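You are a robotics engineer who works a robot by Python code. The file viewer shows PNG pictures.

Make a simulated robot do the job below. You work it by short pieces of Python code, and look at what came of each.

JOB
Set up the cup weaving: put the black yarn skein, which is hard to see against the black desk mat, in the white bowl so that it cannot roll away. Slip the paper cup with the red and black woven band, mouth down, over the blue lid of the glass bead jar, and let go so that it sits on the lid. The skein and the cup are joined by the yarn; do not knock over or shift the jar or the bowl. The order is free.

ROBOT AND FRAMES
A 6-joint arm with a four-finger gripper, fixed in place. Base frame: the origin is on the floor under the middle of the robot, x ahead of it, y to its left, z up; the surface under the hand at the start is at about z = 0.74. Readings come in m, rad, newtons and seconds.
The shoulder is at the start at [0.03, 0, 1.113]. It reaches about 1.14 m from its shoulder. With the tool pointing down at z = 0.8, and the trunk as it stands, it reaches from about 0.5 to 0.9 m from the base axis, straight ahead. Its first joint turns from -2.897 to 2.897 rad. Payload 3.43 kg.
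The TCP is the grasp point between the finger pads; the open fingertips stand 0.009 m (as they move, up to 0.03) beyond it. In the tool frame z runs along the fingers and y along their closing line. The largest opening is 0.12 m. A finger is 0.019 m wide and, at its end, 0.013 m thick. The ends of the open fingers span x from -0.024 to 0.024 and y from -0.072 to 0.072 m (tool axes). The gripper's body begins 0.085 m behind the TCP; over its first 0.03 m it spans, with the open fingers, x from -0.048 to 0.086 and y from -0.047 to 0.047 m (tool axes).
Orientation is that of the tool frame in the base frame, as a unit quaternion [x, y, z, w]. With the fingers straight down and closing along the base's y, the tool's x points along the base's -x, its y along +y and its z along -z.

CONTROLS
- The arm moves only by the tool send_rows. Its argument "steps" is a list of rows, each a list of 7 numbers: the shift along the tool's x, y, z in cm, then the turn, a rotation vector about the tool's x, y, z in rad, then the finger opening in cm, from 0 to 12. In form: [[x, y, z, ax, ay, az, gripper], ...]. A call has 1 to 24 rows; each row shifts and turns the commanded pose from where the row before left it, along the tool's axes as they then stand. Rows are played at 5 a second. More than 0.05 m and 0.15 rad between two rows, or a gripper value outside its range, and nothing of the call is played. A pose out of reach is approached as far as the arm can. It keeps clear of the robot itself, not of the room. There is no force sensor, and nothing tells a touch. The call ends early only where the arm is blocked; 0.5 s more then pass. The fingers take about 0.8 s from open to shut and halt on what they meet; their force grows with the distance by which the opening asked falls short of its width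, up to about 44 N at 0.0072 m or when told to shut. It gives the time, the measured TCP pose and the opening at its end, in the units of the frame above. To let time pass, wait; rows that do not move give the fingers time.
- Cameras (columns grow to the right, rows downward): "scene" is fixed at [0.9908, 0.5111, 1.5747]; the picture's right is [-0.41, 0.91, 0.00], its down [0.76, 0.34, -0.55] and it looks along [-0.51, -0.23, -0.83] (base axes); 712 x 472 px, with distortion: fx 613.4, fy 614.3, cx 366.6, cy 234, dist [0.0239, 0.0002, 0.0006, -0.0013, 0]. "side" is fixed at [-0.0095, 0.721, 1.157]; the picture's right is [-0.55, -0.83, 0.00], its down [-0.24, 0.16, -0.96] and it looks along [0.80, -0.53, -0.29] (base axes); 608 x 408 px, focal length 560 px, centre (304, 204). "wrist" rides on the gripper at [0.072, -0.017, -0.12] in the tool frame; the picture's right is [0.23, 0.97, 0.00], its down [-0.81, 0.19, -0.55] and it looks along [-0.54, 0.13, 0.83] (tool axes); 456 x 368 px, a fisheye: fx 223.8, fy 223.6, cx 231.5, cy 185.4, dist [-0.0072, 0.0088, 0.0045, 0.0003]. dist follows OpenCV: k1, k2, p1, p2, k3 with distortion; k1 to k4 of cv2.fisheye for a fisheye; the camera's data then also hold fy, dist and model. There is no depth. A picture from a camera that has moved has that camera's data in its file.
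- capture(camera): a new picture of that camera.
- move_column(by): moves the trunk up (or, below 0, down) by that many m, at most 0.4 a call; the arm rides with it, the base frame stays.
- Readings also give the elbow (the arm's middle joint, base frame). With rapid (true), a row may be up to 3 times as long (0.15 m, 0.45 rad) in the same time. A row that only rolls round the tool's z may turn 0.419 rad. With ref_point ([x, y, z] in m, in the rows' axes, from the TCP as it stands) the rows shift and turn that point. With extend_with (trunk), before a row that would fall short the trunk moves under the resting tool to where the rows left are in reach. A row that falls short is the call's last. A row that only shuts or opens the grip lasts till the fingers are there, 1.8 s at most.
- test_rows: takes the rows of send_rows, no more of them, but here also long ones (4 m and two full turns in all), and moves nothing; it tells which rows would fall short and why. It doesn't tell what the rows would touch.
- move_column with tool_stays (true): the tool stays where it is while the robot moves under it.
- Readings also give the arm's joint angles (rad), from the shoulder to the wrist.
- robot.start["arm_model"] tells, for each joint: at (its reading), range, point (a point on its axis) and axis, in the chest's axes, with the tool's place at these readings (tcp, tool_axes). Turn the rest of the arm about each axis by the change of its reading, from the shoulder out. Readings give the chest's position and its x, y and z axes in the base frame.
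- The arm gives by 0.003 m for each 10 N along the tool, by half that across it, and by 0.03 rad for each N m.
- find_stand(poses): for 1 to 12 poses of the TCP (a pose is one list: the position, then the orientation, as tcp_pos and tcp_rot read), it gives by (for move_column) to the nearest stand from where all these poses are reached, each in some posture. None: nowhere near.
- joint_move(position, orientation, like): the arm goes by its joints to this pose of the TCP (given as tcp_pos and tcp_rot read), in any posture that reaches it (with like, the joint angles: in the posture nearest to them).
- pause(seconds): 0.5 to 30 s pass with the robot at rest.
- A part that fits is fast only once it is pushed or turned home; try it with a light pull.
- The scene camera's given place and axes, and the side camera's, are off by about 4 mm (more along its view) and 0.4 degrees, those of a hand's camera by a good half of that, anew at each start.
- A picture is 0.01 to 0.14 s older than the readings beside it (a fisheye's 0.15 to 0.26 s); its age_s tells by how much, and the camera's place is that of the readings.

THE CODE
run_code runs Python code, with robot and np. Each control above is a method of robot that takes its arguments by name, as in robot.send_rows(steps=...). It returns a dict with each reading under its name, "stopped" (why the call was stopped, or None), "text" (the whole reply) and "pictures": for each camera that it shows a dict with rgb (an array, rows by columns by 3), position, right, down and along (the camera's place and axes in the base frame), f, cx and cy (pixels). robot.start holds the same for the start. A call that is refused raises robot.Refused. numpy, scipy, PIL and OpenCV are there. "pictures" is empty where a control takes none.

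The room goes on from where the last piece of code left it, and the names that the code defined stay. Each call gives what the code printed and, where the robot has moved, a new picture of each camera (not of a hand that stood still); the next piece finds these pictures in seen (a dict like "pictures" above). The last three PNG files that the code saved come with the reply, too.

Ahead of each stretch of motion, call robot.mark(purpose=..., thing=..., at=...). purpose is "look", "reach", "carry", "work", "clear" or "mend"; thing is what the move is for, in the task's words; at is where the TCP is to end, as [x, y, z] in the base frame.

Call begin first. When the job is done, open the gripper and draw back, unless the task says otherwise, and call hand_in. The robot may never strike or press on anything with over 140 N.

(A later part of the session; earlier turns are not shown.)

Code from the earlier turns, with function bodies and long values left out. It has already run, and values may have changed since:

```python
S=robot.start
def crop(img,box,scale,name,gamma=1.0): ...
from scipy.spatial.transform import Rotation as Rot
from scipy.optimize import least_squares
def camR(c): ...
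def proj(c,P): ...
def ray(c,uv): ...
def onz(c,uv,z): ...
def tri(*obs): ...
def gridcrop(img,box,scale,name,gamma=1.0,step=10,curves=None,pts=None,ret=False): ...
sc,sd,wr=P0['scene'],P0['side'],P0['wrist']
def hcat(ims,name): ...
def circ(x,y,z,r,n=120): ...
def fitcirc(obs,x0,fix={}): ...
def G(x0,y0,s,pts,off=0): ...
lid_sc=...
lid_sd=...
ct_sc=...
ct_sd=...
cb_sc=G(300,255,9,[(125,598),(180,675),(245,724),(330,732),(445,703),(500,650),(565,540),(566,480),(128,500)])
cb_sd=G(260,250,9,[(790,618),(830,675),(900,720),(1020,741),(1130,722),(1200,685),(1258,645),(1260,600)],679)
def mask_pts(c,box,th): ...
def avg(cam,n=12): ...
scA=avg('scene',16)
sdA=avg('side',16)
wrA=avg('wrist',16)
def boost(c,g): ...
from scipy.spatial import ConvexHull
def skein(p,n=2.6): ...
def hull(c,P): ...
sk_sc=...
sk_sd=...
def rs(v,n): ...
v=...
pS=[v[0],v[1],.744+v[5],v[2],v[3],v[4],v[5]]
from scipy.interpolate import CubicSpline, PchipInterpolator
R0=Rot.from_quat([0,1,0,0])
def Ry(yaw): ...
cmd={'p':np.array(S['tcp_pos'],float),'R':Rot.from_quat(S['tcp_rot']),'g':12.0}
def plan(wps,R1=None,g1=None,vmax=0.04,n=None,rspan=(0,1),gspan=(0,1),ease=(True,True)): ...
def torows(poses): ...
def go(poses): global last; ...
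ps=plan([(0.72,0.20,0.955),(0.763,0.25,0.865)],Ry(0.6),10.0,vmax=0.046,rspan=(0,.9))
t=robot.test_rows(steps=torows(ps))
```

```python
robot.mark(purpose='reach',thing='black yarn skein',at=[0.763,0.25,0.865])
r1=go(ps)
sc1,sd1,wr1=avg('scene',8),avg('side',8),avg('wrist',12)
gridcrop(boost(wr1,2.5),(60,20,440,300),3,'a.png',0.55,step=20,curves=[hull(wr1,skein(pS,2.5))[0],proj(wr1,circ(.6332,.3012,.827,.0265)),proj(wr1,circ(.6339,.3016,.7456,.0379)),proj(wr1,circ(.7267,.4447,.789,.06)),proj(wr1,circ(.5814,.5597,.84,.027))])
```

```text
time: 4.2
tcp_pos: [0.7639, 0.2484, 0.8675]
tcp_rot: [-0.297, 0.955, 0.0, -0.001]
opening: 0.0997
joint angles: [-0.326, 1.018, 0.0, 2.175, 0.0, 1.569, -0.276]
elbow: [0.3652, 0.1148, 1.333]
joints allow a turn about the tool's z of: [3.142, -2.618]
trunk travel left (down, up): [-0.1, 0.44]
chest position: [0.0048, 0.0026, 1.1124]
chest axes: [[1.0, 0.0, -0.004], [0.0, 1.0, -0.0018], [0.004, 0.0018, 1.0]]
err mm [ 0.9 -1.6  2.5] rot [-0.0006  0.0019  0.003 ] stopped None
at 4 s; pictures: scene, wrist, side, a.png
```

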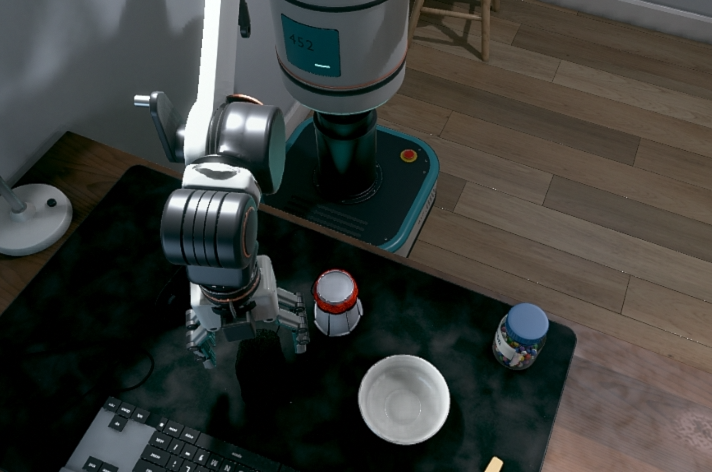

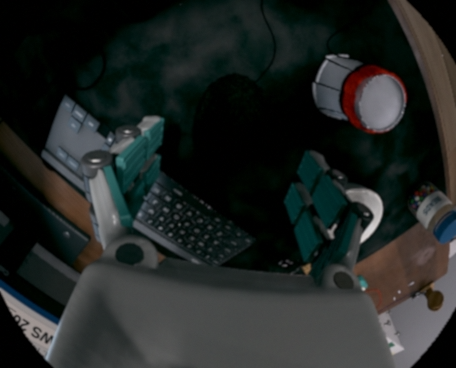

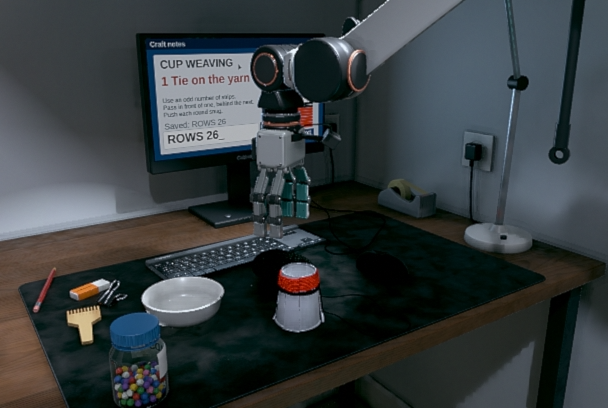

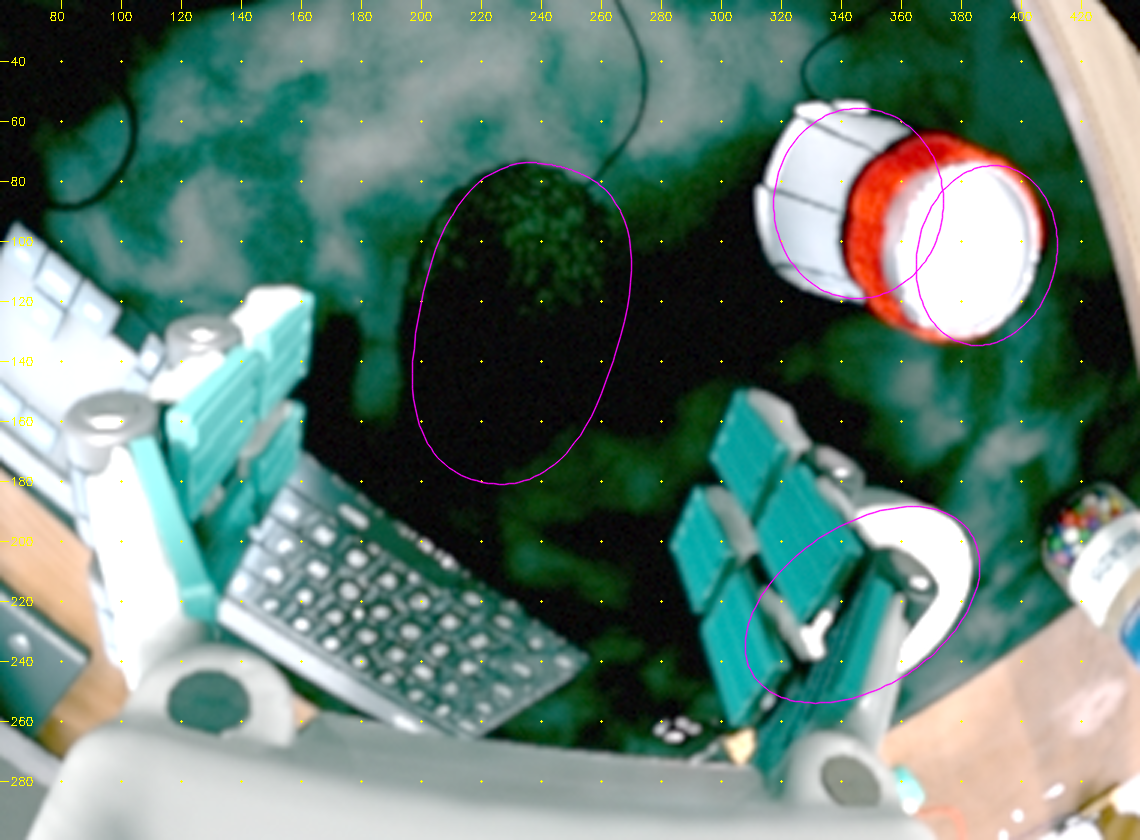

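```python
hcat([gridcrop(scA['rgb'],(0,150,100,280),6,None,0.6,ret=True),gridcrop(sc1['rgb'],(0,150,100,280),6,None,0.6,ret=True)],'a.png')
hcat([gridcrop(sdA['rgb'],(440,0,608,270),4,None,0.6,step=20,ret=True),gridcrop(sd1['rgb'],(440,0,608,270),4,None,0.6,step=20,ret=True)],'b.png')
gridcrop(sc1['rgb'],(0,0,420,400),3,'c.png',0.6,step=20)
print('rod eye',tri((sc,(245,30)),(sd,(559,155))))
```

```text
rod eye (array([0.40055916, 0.05349523, 1.00913283]), [array([-0.3, -1.2]), array([-1.,  1.])])
at 4 s; pictures: a.png, b.png, c.png
```

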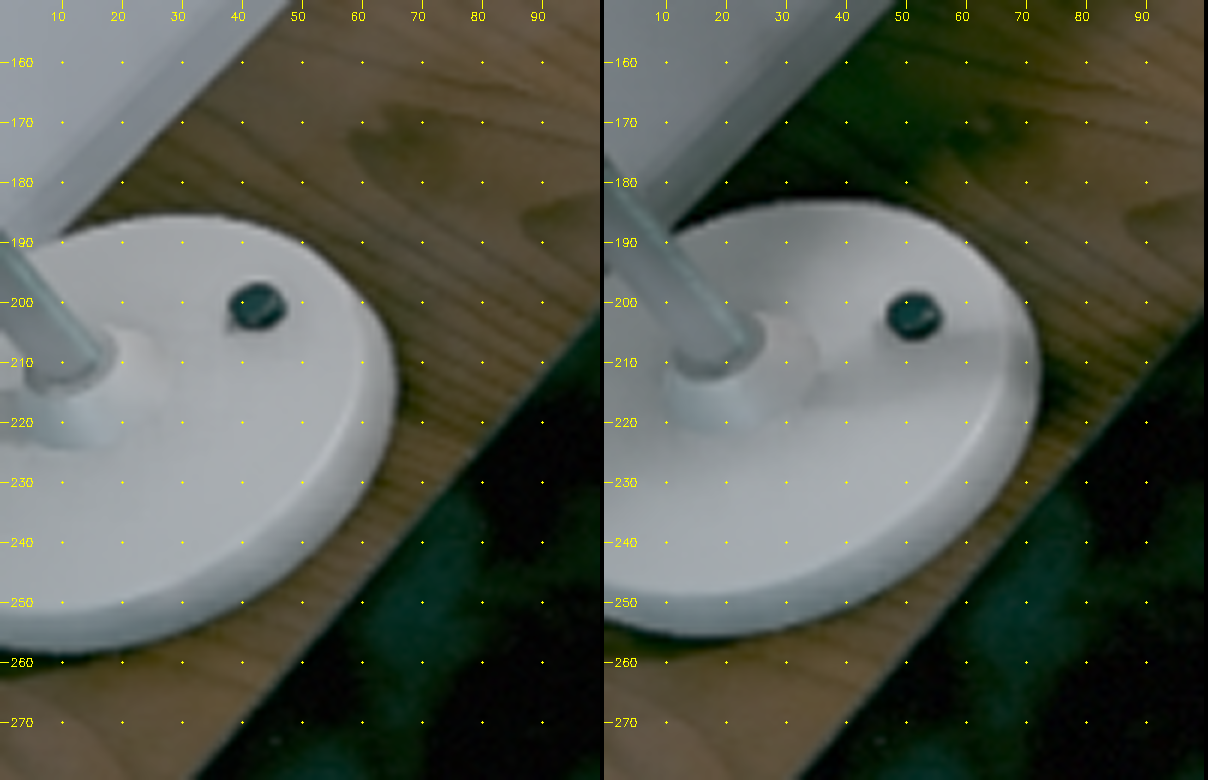

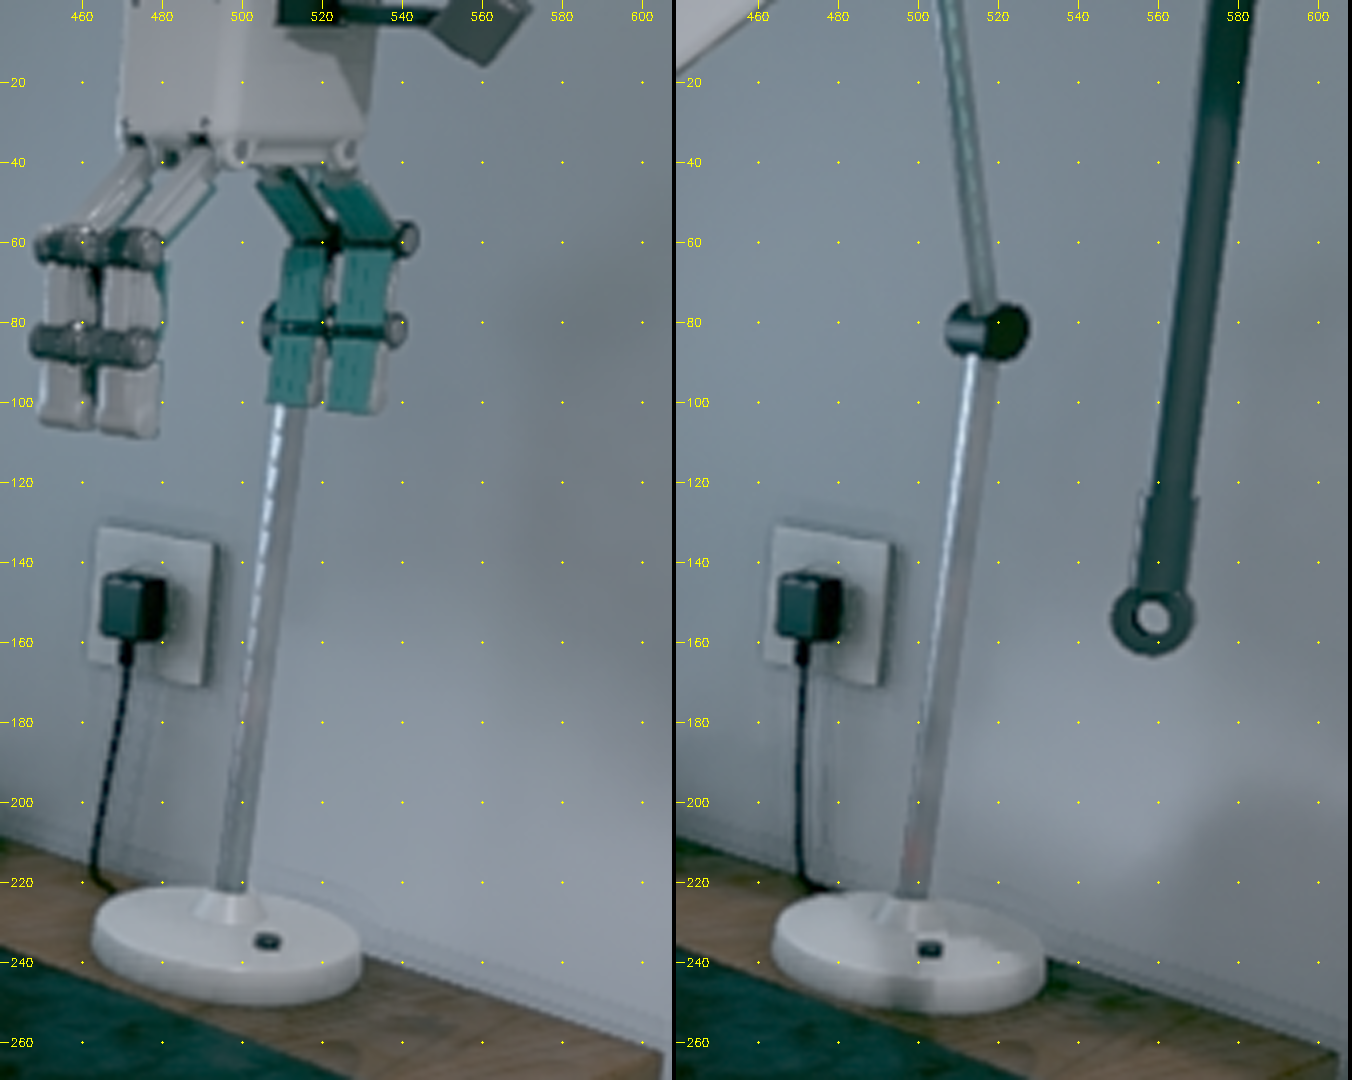

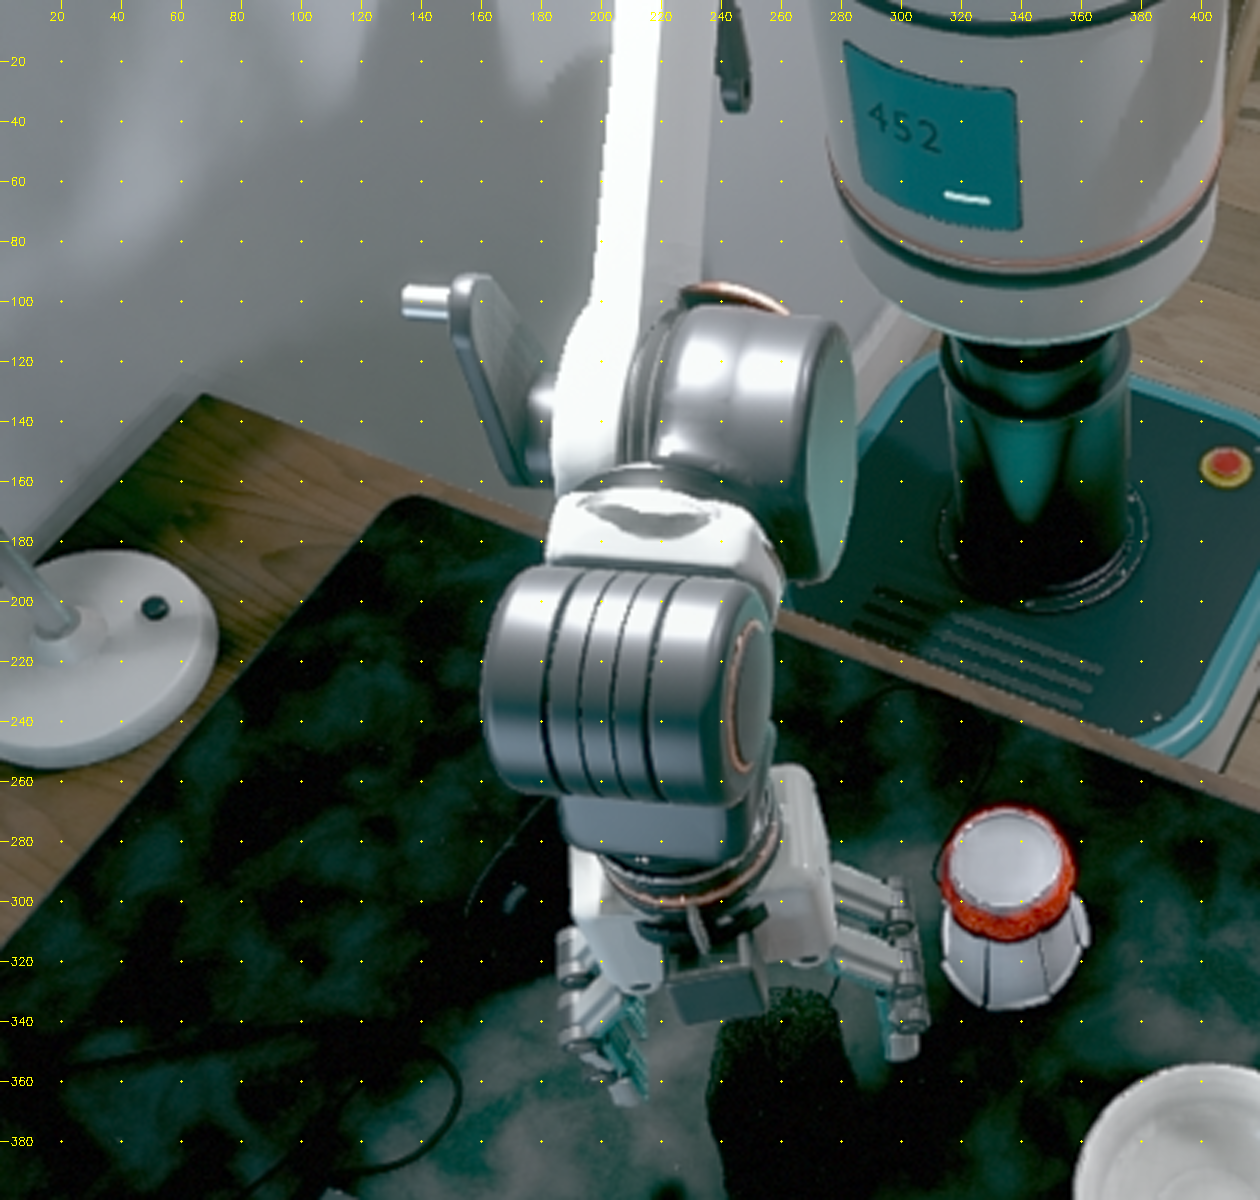

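```python
b0=tri((sc,(42.6,200.5)),(sd,(506.2,234.3)));b1=tri((sc,(51.3,202)),(sd,(503,236.2)))
p0=tri((sc,(10.5,209)),(sd,(497.2,222.8)));p1=tri((sc,(18.7,207)),(sd,(499.1,223.8)))
print(b0,b1,p0,p1,sep='\n')
for b,p,bu,pu in((b0,p0,(42.6,200.5),(10.5,209)),(b1,p1,(51.3,202),(18.7,207))):
    d=b[0]-p[0];print('pole',p[0].round(4),'button dir',np.degrees(np.arctan2(d[1],d[0])))
    d=onz(sc,bu,.768)-onz(sc,pu,.783);print(np.degrees(np.arctan2(d[1],d[0])))
# joint
d=ray(sd,(517.3,82.3));t=np.linalg.norm((p1[0]-sd['position'])[:2])/np.linalg.norm(d[:2]);J1=sd['position']+d*t;print('joint now',J1)
J0,e=tri((wr,(12,238)),(sd,(515.5,82)));print('joint before',J0,e)
gridcrop(boost(wrA,1.5),(0,100,160,330),5,'a.png',0.6,step=20)
gridcrop(boost(wr1,1.5),(0,0,456,368),3,'b.png',0.6,step=20)
```

```text
(array([ 0.65865002, -0.2181168 ,  0.76974258]), [array([-0.4, -0.8]), array([-0.6,  0.5])])
(array([ 0.65523034, -0.2035467 ,  0.76959384]), [array([-0.4, -0.8]), array([-0.6,  0.5])])
(array([ 0.69814537, -0.24071898,  0.78034104]), [array([0.1, 0.1]), array([ 0.1, -0.1])])
(array([ 0.68899235, -0.2331274 ,  0.78102494]), [array([-0.4, -0.8]), array([-0.5,  0.4])])
pole [ 0.6981 -0.2407  0.7803] button dir 150.21860056783774
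152.87859474430573
pole [ 0.689  -0.2331  0.781 ] button dir 138.7766707939356
143.07073249823938
joint now [ 0.68334134 -0.23723877  1.07197153]
joint before [ 0.69548308 -0.25071022  1.0705929 ] [array([0.5, 1.1]), array([0.7, 0.3])]
at 4 s; pictures: a.png, b.png
```

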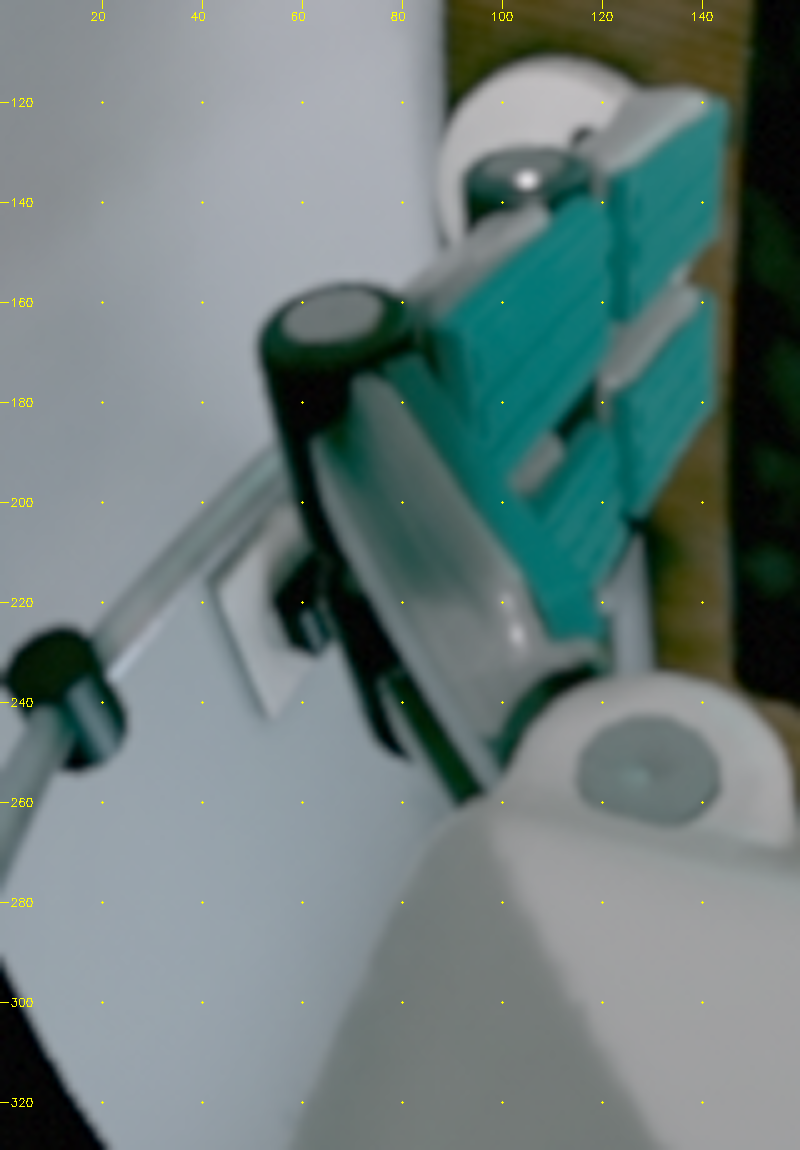

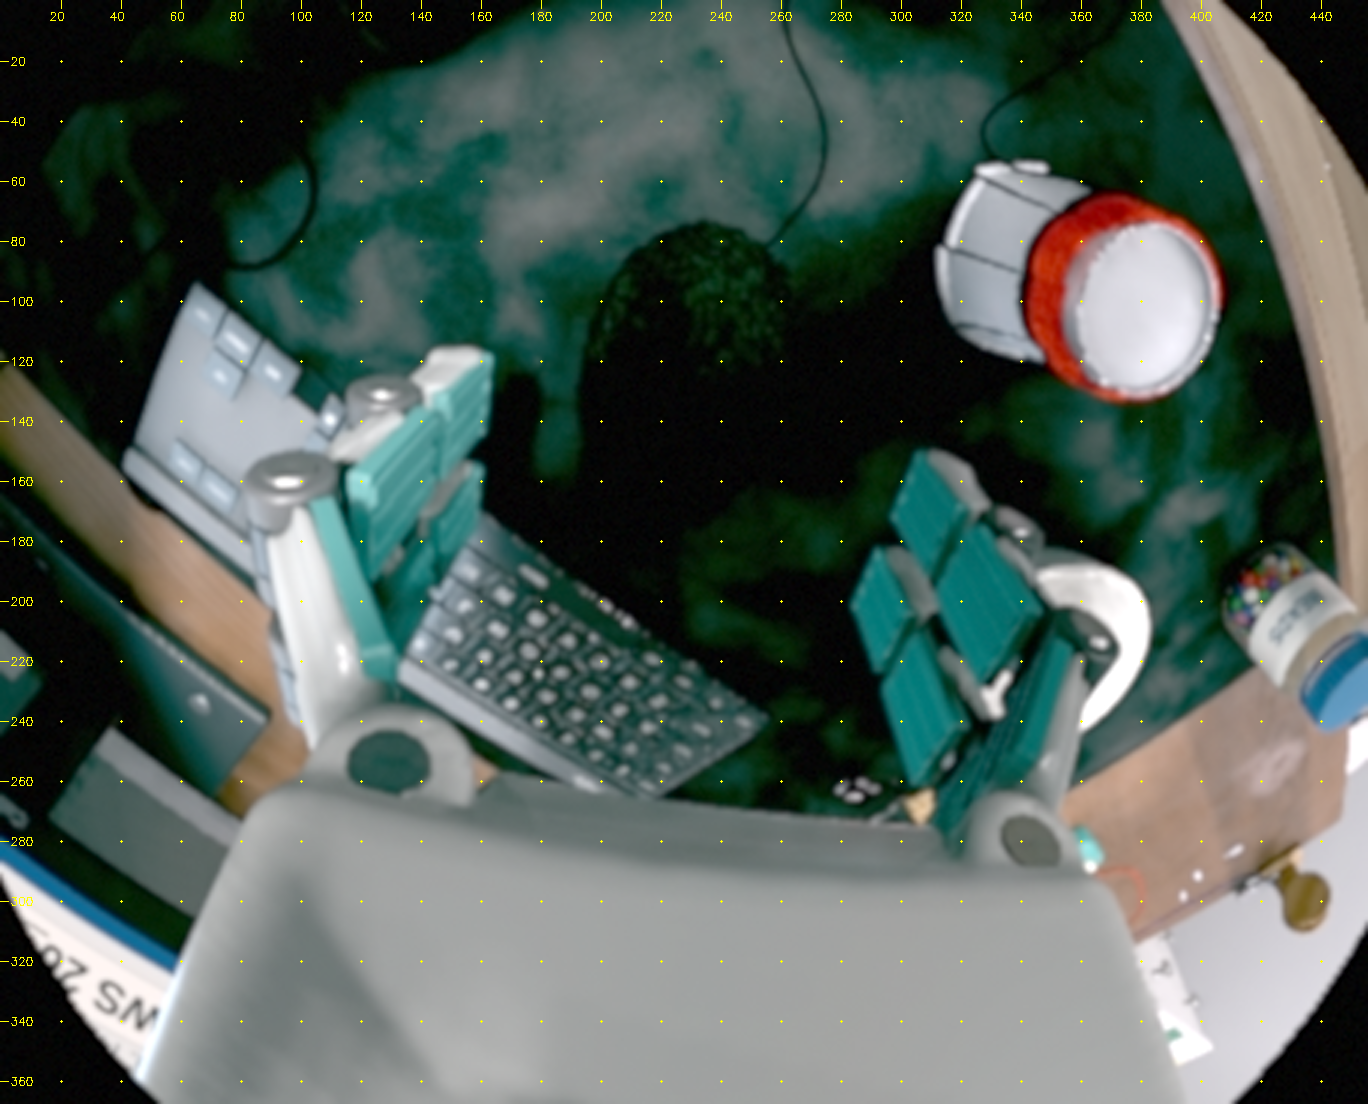

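```python
def T(r,q): return np.array(r['tcp_pos'])+Rot.from_quat(r['tcp_rot']).apply(q)
def tips(r,ext):
    w=r['opening']/2
    return T(r,[[x,s*(w+t),ext] for s in(-1,1) for x in(-.024,-.005,.005,.024) for t in (0,)])
hcat([gridcrop(boost(wr1,1.5),(100,100,180,220),7,None,0.6,pts=proj(wr1,tips(r1,.018)),ret=True),gridcrop(boost(wr1,1.5),(270,135,360,255),7,None,0.6,pts=proj(wr1,tips(r1,.018)),ret=True)],'a.png')
hcat([gridcrop(boost(sd1,1.5),(240,155,320,250),8,None,0.6,pts=proj(sd1,tips(r1,.018)),ret=True),gridcrop(boost(sdA,1.5),(440,30,550,120),7,None,0.6,pts=proj(sd,tips(S,.009)),ret=True)],'b.png')
hcat([gridcrop(boost(sc1,1.5),(175,280,320,380),5,None,0.6,pts=proj(sc1,tips(r1,.018)),ret=True),gridcrop(boost(scA,1.5),(50,0,215,100),4,None,0.6,pts=proj(sc,tips(S,.009)),ret=True)],'c.png')
```

```text
at 4 s; pictures: a.png, b.png, c.png
```

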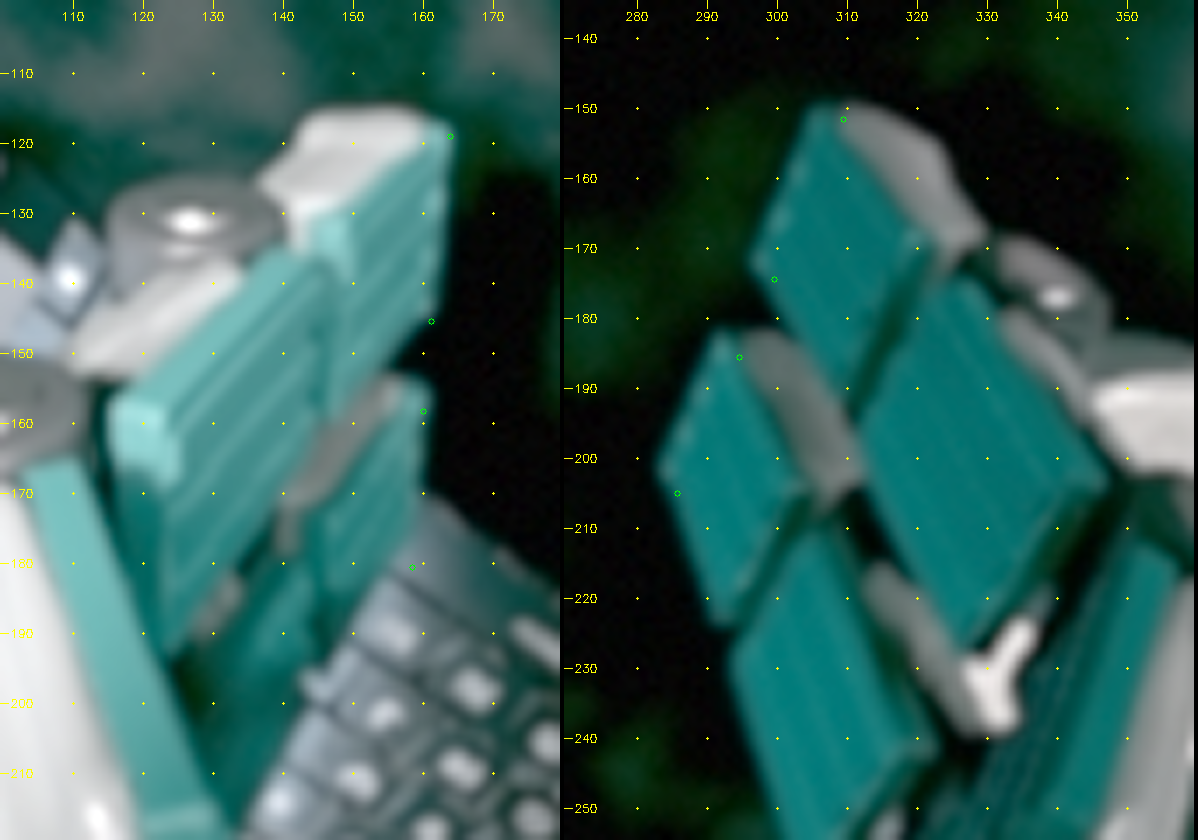

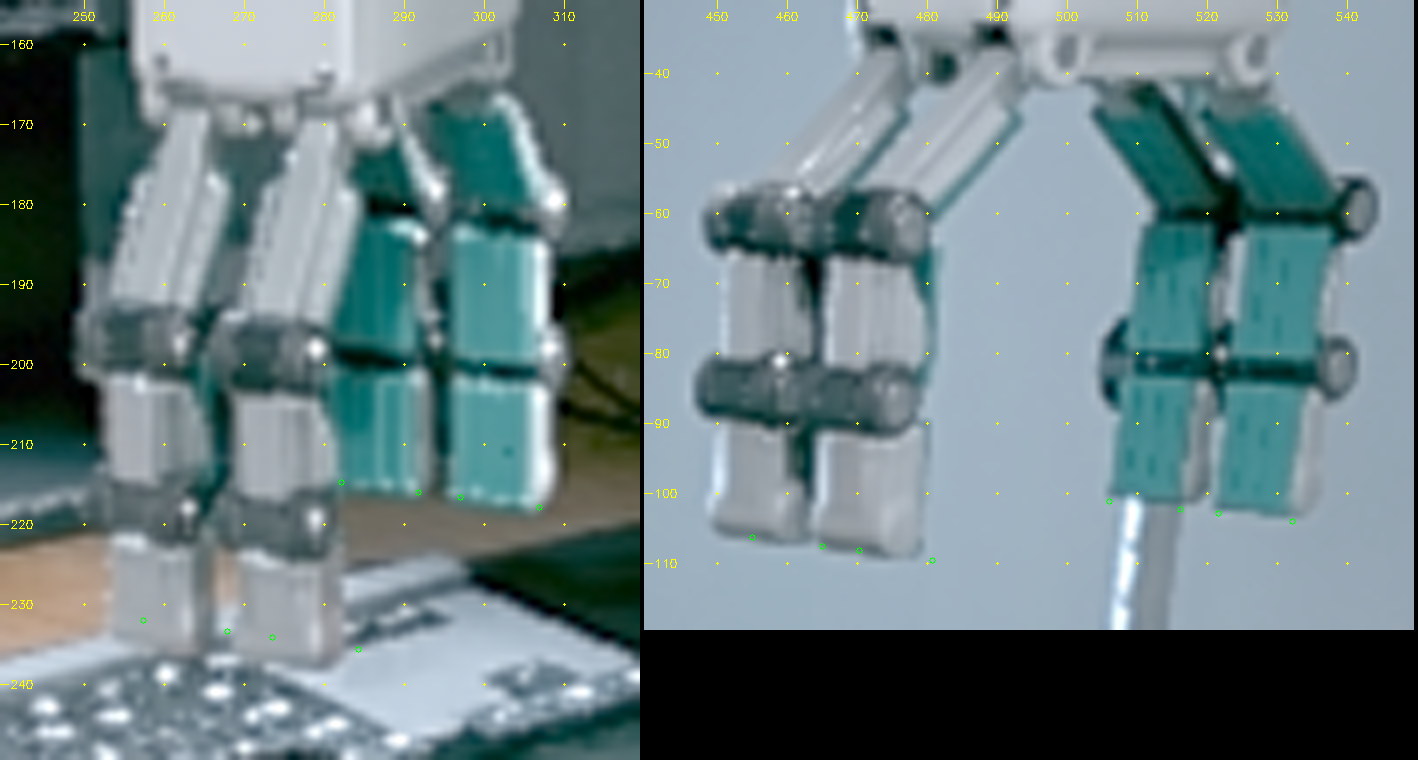

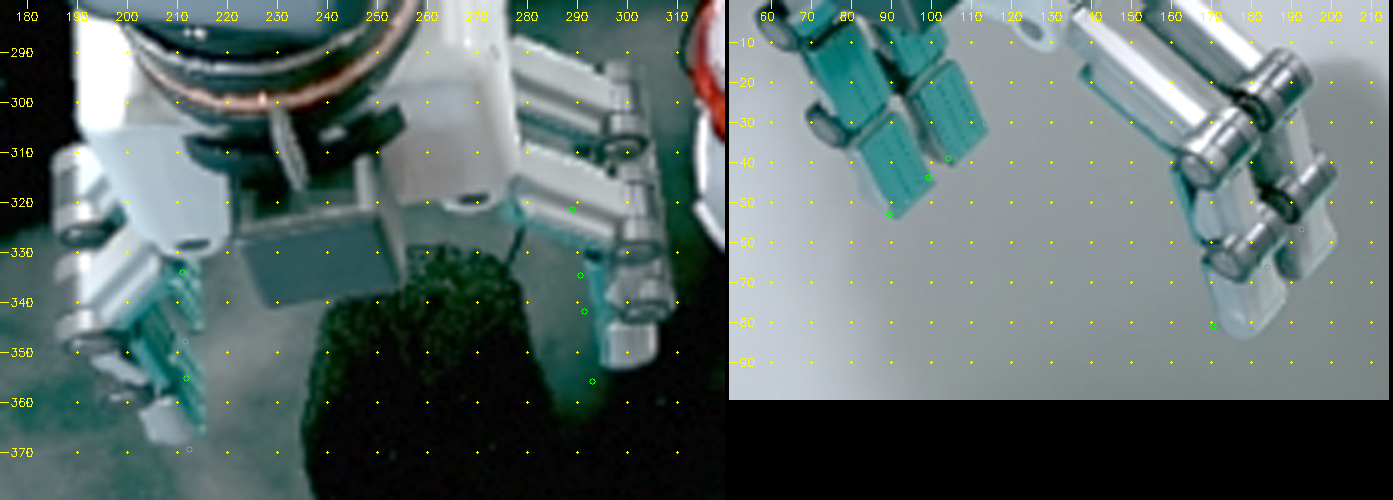

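```python
gridcrop(wr1['rgb'],(300,40,420,145),9,'a.png',0.6)
hcat([gridcrop(wrA['rgb'],(320,140,450,230),7,None,0.7,ret=True),gridcrop(wr1['rgb'],(335,170,456,255),5,None,0.7,ret=True)],'b.png')
hcat([gridcrop(sc1['rgb'],(350,345,460,452),6,None,1.0,ret=True),gridcrop(sd1['rgb'],(135,268,232,335),8,None,0.9,ret=True)],'c.png')
```

```text
at 4 s; pictures: a.png, b.png, c.png
```

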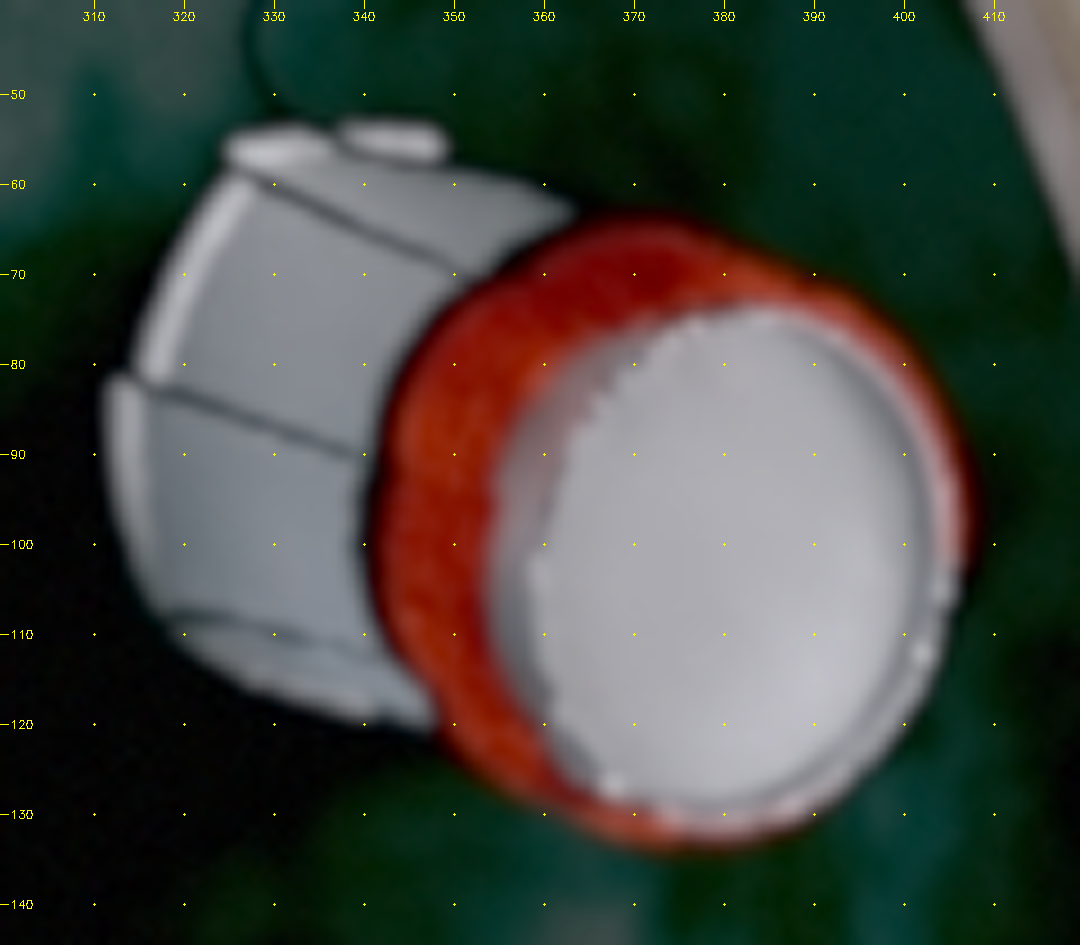

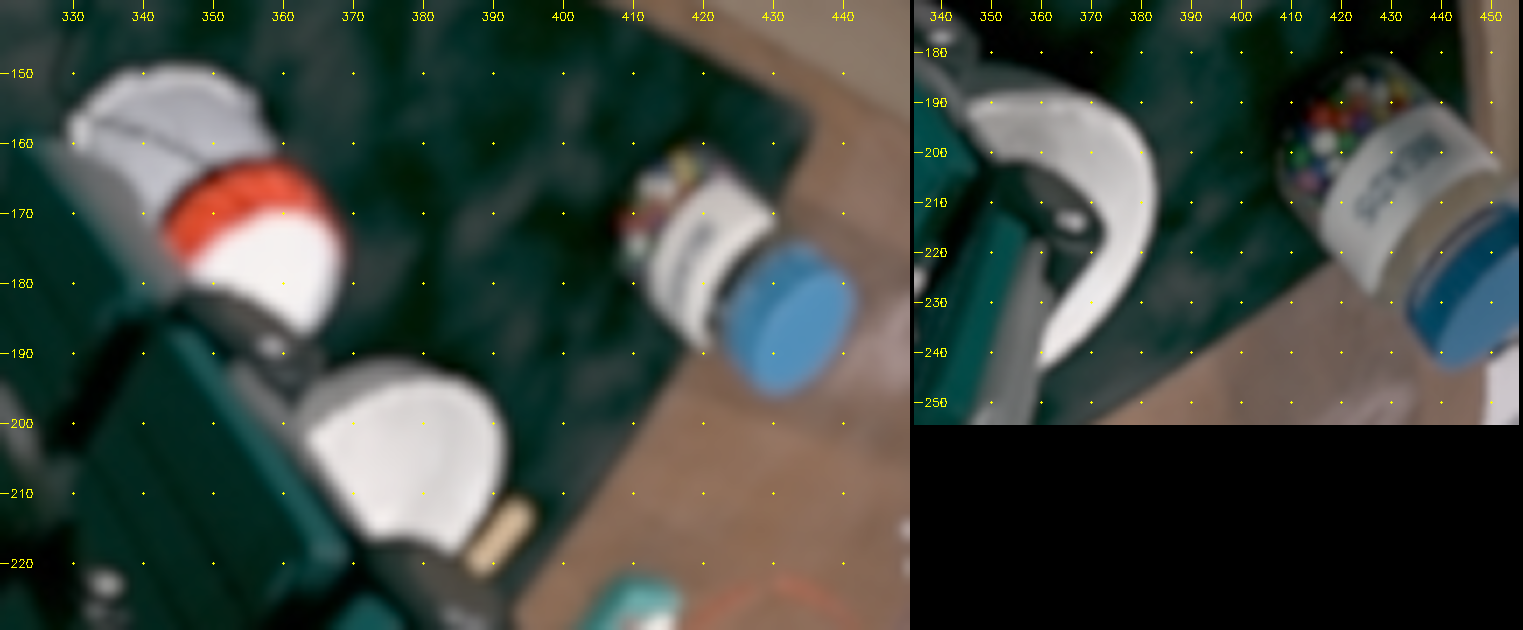

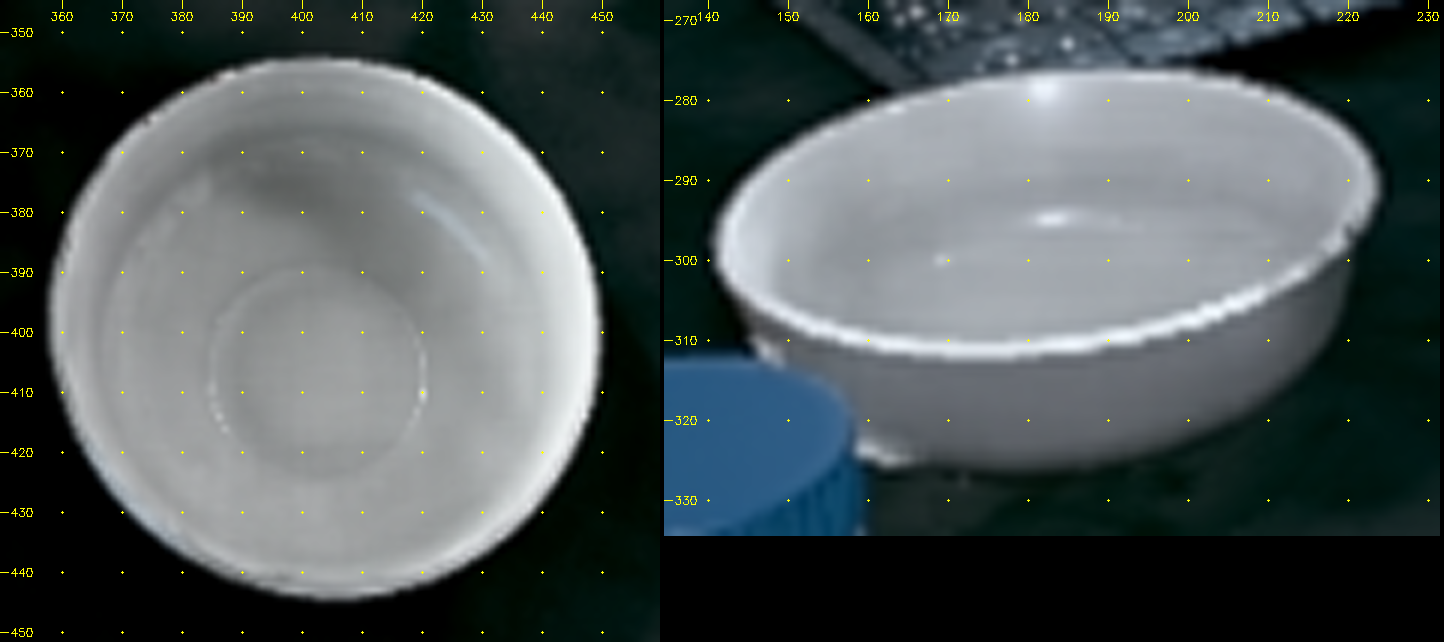

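```python
def adj(c,d):
    c2=dict(c);R=camR(c);R2=R@Rot.from_rotvec(d[3:]).as_matrix()
    c2['position']=c['position']+R@d[:3];c2['right'],c2['down'],c2['along']=R2.T
    return c2
def cres(c,p,pts):
    q=proj(c,circ(*p,n=181));a=q[:-1];d=q[1:]-a;u=np.array(pts,float)[:,None]
    t=np.clip(((u-a)*d).sum(2)/(d*d).sum(1),0,1);e=u-(a+t[...,None]*d);n=np.linalg.norm(e,axis=2);i=n.argmin(1);k=np.arange(len(i))
    return (e[k,i,0]*d[i,1]-e[k,i,1]*d[i,0])/np.linalg.norm(d[i],axis=1)
ct_w1=G(300,40,9,[(760,305),(680,318),(600,385),(550,480),(528,580),(545,690),(605,785),(700,832),(790,822),(880,755),(940,660),(962,540),(935,420),(860,335)])
bw_w1=G(335,170,5,[(975,100),(1030,88),(1090,96),(1135,125),(1155,180),(1150,245),(1115,305),(1055,360)],914)
bw_w0=G(320,140,7,[(305,440),(360,393),(430,375),(480,392),(506,450),(492,510)])
lid_w0=G(320,140,7,[(815,262),(848,275),(855,305),(825,365),(785,394),(760,375),(762,330),(785,290)])
b_sc=G(350,345,6,[(320,56),(200,78),(100,165),(50,310),(85,455),(185,560),(335,600),(470,565),(570,460),(601,335),(565,195),(460,90)])
b_sd=G(135,268,8,[(712,245),(750,178),(850,115),(980,80),(1120,70),(1250,85),(1345,125),(1380,185),(1345,248),(1230,312),(1100,345),(970,357),(840,340),(750,300)],664)
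CAM={'sc':(sc,'sc',None),'sd':(sd,'sd',None),'w0':(wr,'w',0),'w1':(wr1,'w',1)}
RD=[S,r1]
COBS=[('cup','sc',ct_sc),('cup','sd',ct_sd),('cup','w1',ct_w1),('lid','sc',lid_sc),('lid','sd',lid_sd),('lid','w0',lid_w0),('bowl','sc',b_sc),('bowl','sd',b_sd),('bowl','w1',bw_w1),('bowl','w0',bw_w0)]
# finger tip obs: cam,pose,x,side,uv
FOBS=[('w1',1,.024,-1,(163.7,117.5)),('w1',1,.005,-1,(161.7,143.5)),('w1',1,-.005,-1,(161,154.5)),('w1',1,-.024,-1,(159,176)),
('w1',1,.024,1,(305.5,149.5)),('w1',1,.005,1,(296,172)),('w1',1,-.005,1,(291,182)),('w1',1,-.024,1,(282.7,201.5)),
('sd',1,-.005,-1,(290.8,216.3)),('sd',1,.005,-1,(295.7,217.3)),('sd',1,.024,-1,(306,218.5)),
('sd',0,-.024,-1,(506.5,100.7)),('sd',0,-.005,-1,(516.3,101.3)),('sd',0,.005,-1,(521.5,102.3)),('sd',0,.024,-1,(532,103.3)),
('sc',0,-.024,-1,(90.5,54.3)),('sc',0,-.005,-1,(100.5,45)),('sc',0,.005,-1,(104.5,40.5)),('sc',0,.024,-1,(114,32)),
('sc',1,-.024,-1,(215.5,366)),('sc',1,.005,-1,(215,345.5)),('sc',1,.024,-1,(214.5,332))]
INIT={'cup':[.6332,.3012,.827,.0265],'lid':[.5814,.5597,.84,.027],'bowl':[.7267,.4447,.789,.06]}
EXT={0:(.009,.001),1:(.018,.004)}
def bundle():
    keys={'sc':np.zeros(6),'sd':np.zeros(6),'w':np.zeros(6),'dw':np.zeros(1)}
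    for i in range(len(RD)): keys['p%d'%i]=np.zeros(6)
    for i in EXT: keys['e%d'%i]=np.array([EXT[i][0]])
    for k in INIT: keys[k]=np.array(INIT[k])
    sl={};n=0
    for k,a in keys.items(): sl[k]=slice(n,n+len(a));n+=len(a)
    def cam(v,name):
        c,k,i=CAM[name];c=adj(c,v[sl[k]])
        if i is not None:
            d=v[sl['p%d'%i]];Q=Rot.from_rotvec(d[3:]);t=np.array(RD[i]['tcp_pos'])
            c['position']=t+d[:3]+Q.apply(c['position']-t)
            for a in('right','down','along'):c[a]=Q.apply(c[a])
        return c
    def res(v,pr=False):
        cs={k:cam(v,k) for k in CAM};o=[]
        for ob,k,pts in COBS:
            e=cres(cs[k],v[sl[ob]],pts);o.append(e/(.8 if k[0]=='w' else .5))
            if pr:print(ob,k,np.sqrt(np.mean(e**2)).round(2),end='; ')
        for k,i,x,s,uv in FOBS:
            d=v[sl['p%d'%i]];r=RD[i]
            P=np.array(r['tcp_pos'])+d[:3]+(Rot.from_rotvec(d[3:])*Rot.from_quat(r['tcp_rot'])).apply([x,s*(r['opening']/2+v[sl['dw']][0]),v[sl['e%d'%i]][0]])
            e=proj(cs[k],P)[0]-uv;o.append(e/1.0)
            if pr:print(k,i,e.round(1),end='; ')
        sg=np.array([.003,.003,.005,.005,.005,.005])
        o+=[v[sl['sc']]/sg,v[sl['sd']]/sg,v[sl['w']]/(sg*.6),v[sl['dw']]/.001]
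        for i in range(len(RD)):o.append(v[sl['p%d'%i]]/np.array([.0012]*3+[.003]*3))
        for i in EXT:o.append((v[sl['e%d'%i]]-EXT[i][0])/EXT[i][1])
        return np.concatenate(o)
    r=least_squares(res,np.concatenate(list(keys.values())),x_scale=.001)
    res(r.x,True);print();sdv=np.sqrt(np.diag(np.linalg.inv(r.jac.T@r.jac)))
    B={k:r.x[s] for k,s in sl.items()}
    for k,s in sl.items():print(k,r.x[s].round(4),(sdv[s]*1000).round(1))
    return B,{k:cam(r.x,k) for k in CAM}
B,C=bundle()
sk_w1=G(0,0,3,[(700,222),(660,235),(620,270),(595,325),(582,385),(745,232),(780,265),(790,310)])
def rs(v,n):
    P=skein([v[0],v[1],v[6],v[2],v[3],v[4],v[5]],n);o=[]
    for c,pts in((C['sc'],sk_sc),(C['sd'],sk_sd),(C['w1'],sk_w1)):
        _,h=hull(c,P);o+=list((np.array(pts)@h.equations[:,:2].T+h.equations[:,2]).max(1))
    return o+[(v[6]-v[5]-ztab)/.001]
print('mouth',fitcirc([(C['sc'],cb_sc),(C['sd'],cb_sd)],[.634,.30,.745,.038]))
sp=tri((C['sc'],(290.5,402)),(C['sd'],(251,285)));print(sp);ztab=sp[0][2]
for n in (2,2.5,3):
    r=least_squares(rs,[.763,.25,.6,.055,.033,.028,.772],args=(n,),x_scale=[.01,.01,.2,.01,.01,.01,.01]);print(n,r.x.round(4),np.sqrt(np.mean(r.fun**2)))
```

```text
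cup sc 0.16; cup sd 0.4; cup w1 0.26; lid sc 0.2; lid sd 0.14; lid w0 0.73; bowl sc 0.28; bowl sd 0.19; bowl w1 0.4; bowl w0 0.61; w1 1 [ 0.7 -0.3]; w1 1 [-0.1 -0.6]; w1 1 [-0.5  1. ]; w1 1 [-0.1  1.5]; w1 1 [ 0.  -0.9]; w1 1 [ 0.2 -0.8]; w1 1 [0.4 0.2]; w1 1 [0.1 0.1]; sd 1 [0.4 0.1]; sd 1 [ 0.7 -0.3]; sd 1 [ 0.3 -0.3]; sd 0 [-0.5 -0.3]; sd 0 [-0.3  0.2]; sd 0 [-0.  -0.2]; sd 0 [0.1 0. ]; sc 0 [ 0.2 -0.2]; sc 0 [-0.3  0. ]; sc 0 [ 0.6 -0.2]; sc 0 [ 0.3 -0.5]; sc 1 [0.  1.3]; sc 1 [-0.4  0.4]; sc 1 [-0.5  0.3]; 
sc [ 0.0008  0.0006 -0.0057 -0.0019 -0.0009  0.0029] [2.3 2.4 2.6 2.9 2.8 2.3]
sd [ 0.0011 -0.0003  0.0018 -0.0025 -0.0002 -0.0016] [2.1 2.2 3.1 2.4 2.3 2.6]
w [ 0.0015  0.0012 -0.0014  0.0006 -0.0016 -0.0003] [0.5 0.9 1.4 2.6 2.4 2.3]
dw [-0.0004] [0.4]
p0 [ 0.0007 -0.0008 -0.0003  0.0003  0.0003 -0.0005] [1.  1.  1.  2.3 2.8 2.4]
p1 [-0.0009  0.0008  0.0001 -0.0017 -0.0003 -0.0022] [1.  1.  1.1 2.6 2.9 2.5]
e0 [0.0093] [0.9]
e1 [0.0205] [1.7]
cup [0.6345 0.3006 0.8244 0.0266] [1.  1.1 1.6 0.2]
lid [0.5829 0.5603 0.8377 0.0272] [1.4 1.6 1.8 0.2]
bowl [0.7293 0.4457 0.7865 0.0608] [1.2 1.3 1.9 0.3]
mouth (array([0.6351, 0.3008, 0.7431, 0.0386]), 0.82)
(array([0.78471372, 0.30120577, 0.74061495]), [array([-0., -0.]), array([-0.,  0.])])
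2 [0.7661 0.2482 0.5898 0.0587 0.0348 0.0286 0.7689] 0.8010484245681565
2.5 [0.7659 0.248  0.5982 0.0561 0.0335 0.0279 0.7685] 0.6434471712634721
3 [0.7656 0.2477 0.6006 0.0543 0.0327 0.0275 0.7681] 0.9148308932352898
at 4 s; pictures: none, as the robot has not moved
```

```python
robot.mark(purpose='reach',thing='black yarn skein',at=[0.766,0.248,0.790])
ps=plan([(0.766,0.248,0.790)],Ry(0.6),9.0,vmax=0.025)
ps+=[(ps[-1][0],ps[-1][1],6.0)]
r2=go(ps)
def snap(n=8):
    return adj(avg('scene',n),B['sc']),adj(avg('side',n),B['sd']),adj(avg('wrist',n),B['w'])
sc2,sd2,wr2=snap()
pS=[.7659,.248,.7685,.598,.0561,.0335,.0279]
gridcrop(boost(wr2,2.5),(60,0,440,300),3,'a.png',0.55,step=20,curves=[hull(wr2,skein(pS,2.5))[0]])
gridcrop(boost(sd2,2),(220,190,350,340),6,'b.png',0.55,curves=[hull(sd2,skein(pS,2.5))[0]])
```

```text
time: 6.1
tcp_pos: [0.7658, 0.248, 0.7931]
tcp_rot: [-0.297, 0.955, -0.001, 0.001]
opening: 0.0607
joint angles: [-0.325, 1.138, 0.0, 2.271, -0.003, 1.564, -0.278]
elbow: [0.3881, 0.1192, 1.2873]
joints allow a turn about the tool's z of: [3.142, -2.618]
trunk travel left (down, up): [-0.1, 0.44]
chest position: [0.0046, 0.0025, 1.1124]
chest axes: [[1.0, 0.0, -0.0038], [0.0, 1.0, -0.0017], [0.0038, 0.0017, 1.0]]
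err mm [-0.2  0.   3.1] rot [-0.0013 -0.0025  0.003 ] stopped None
at 6 s; pictures: scene, wrist, side, a.png, b.png
```

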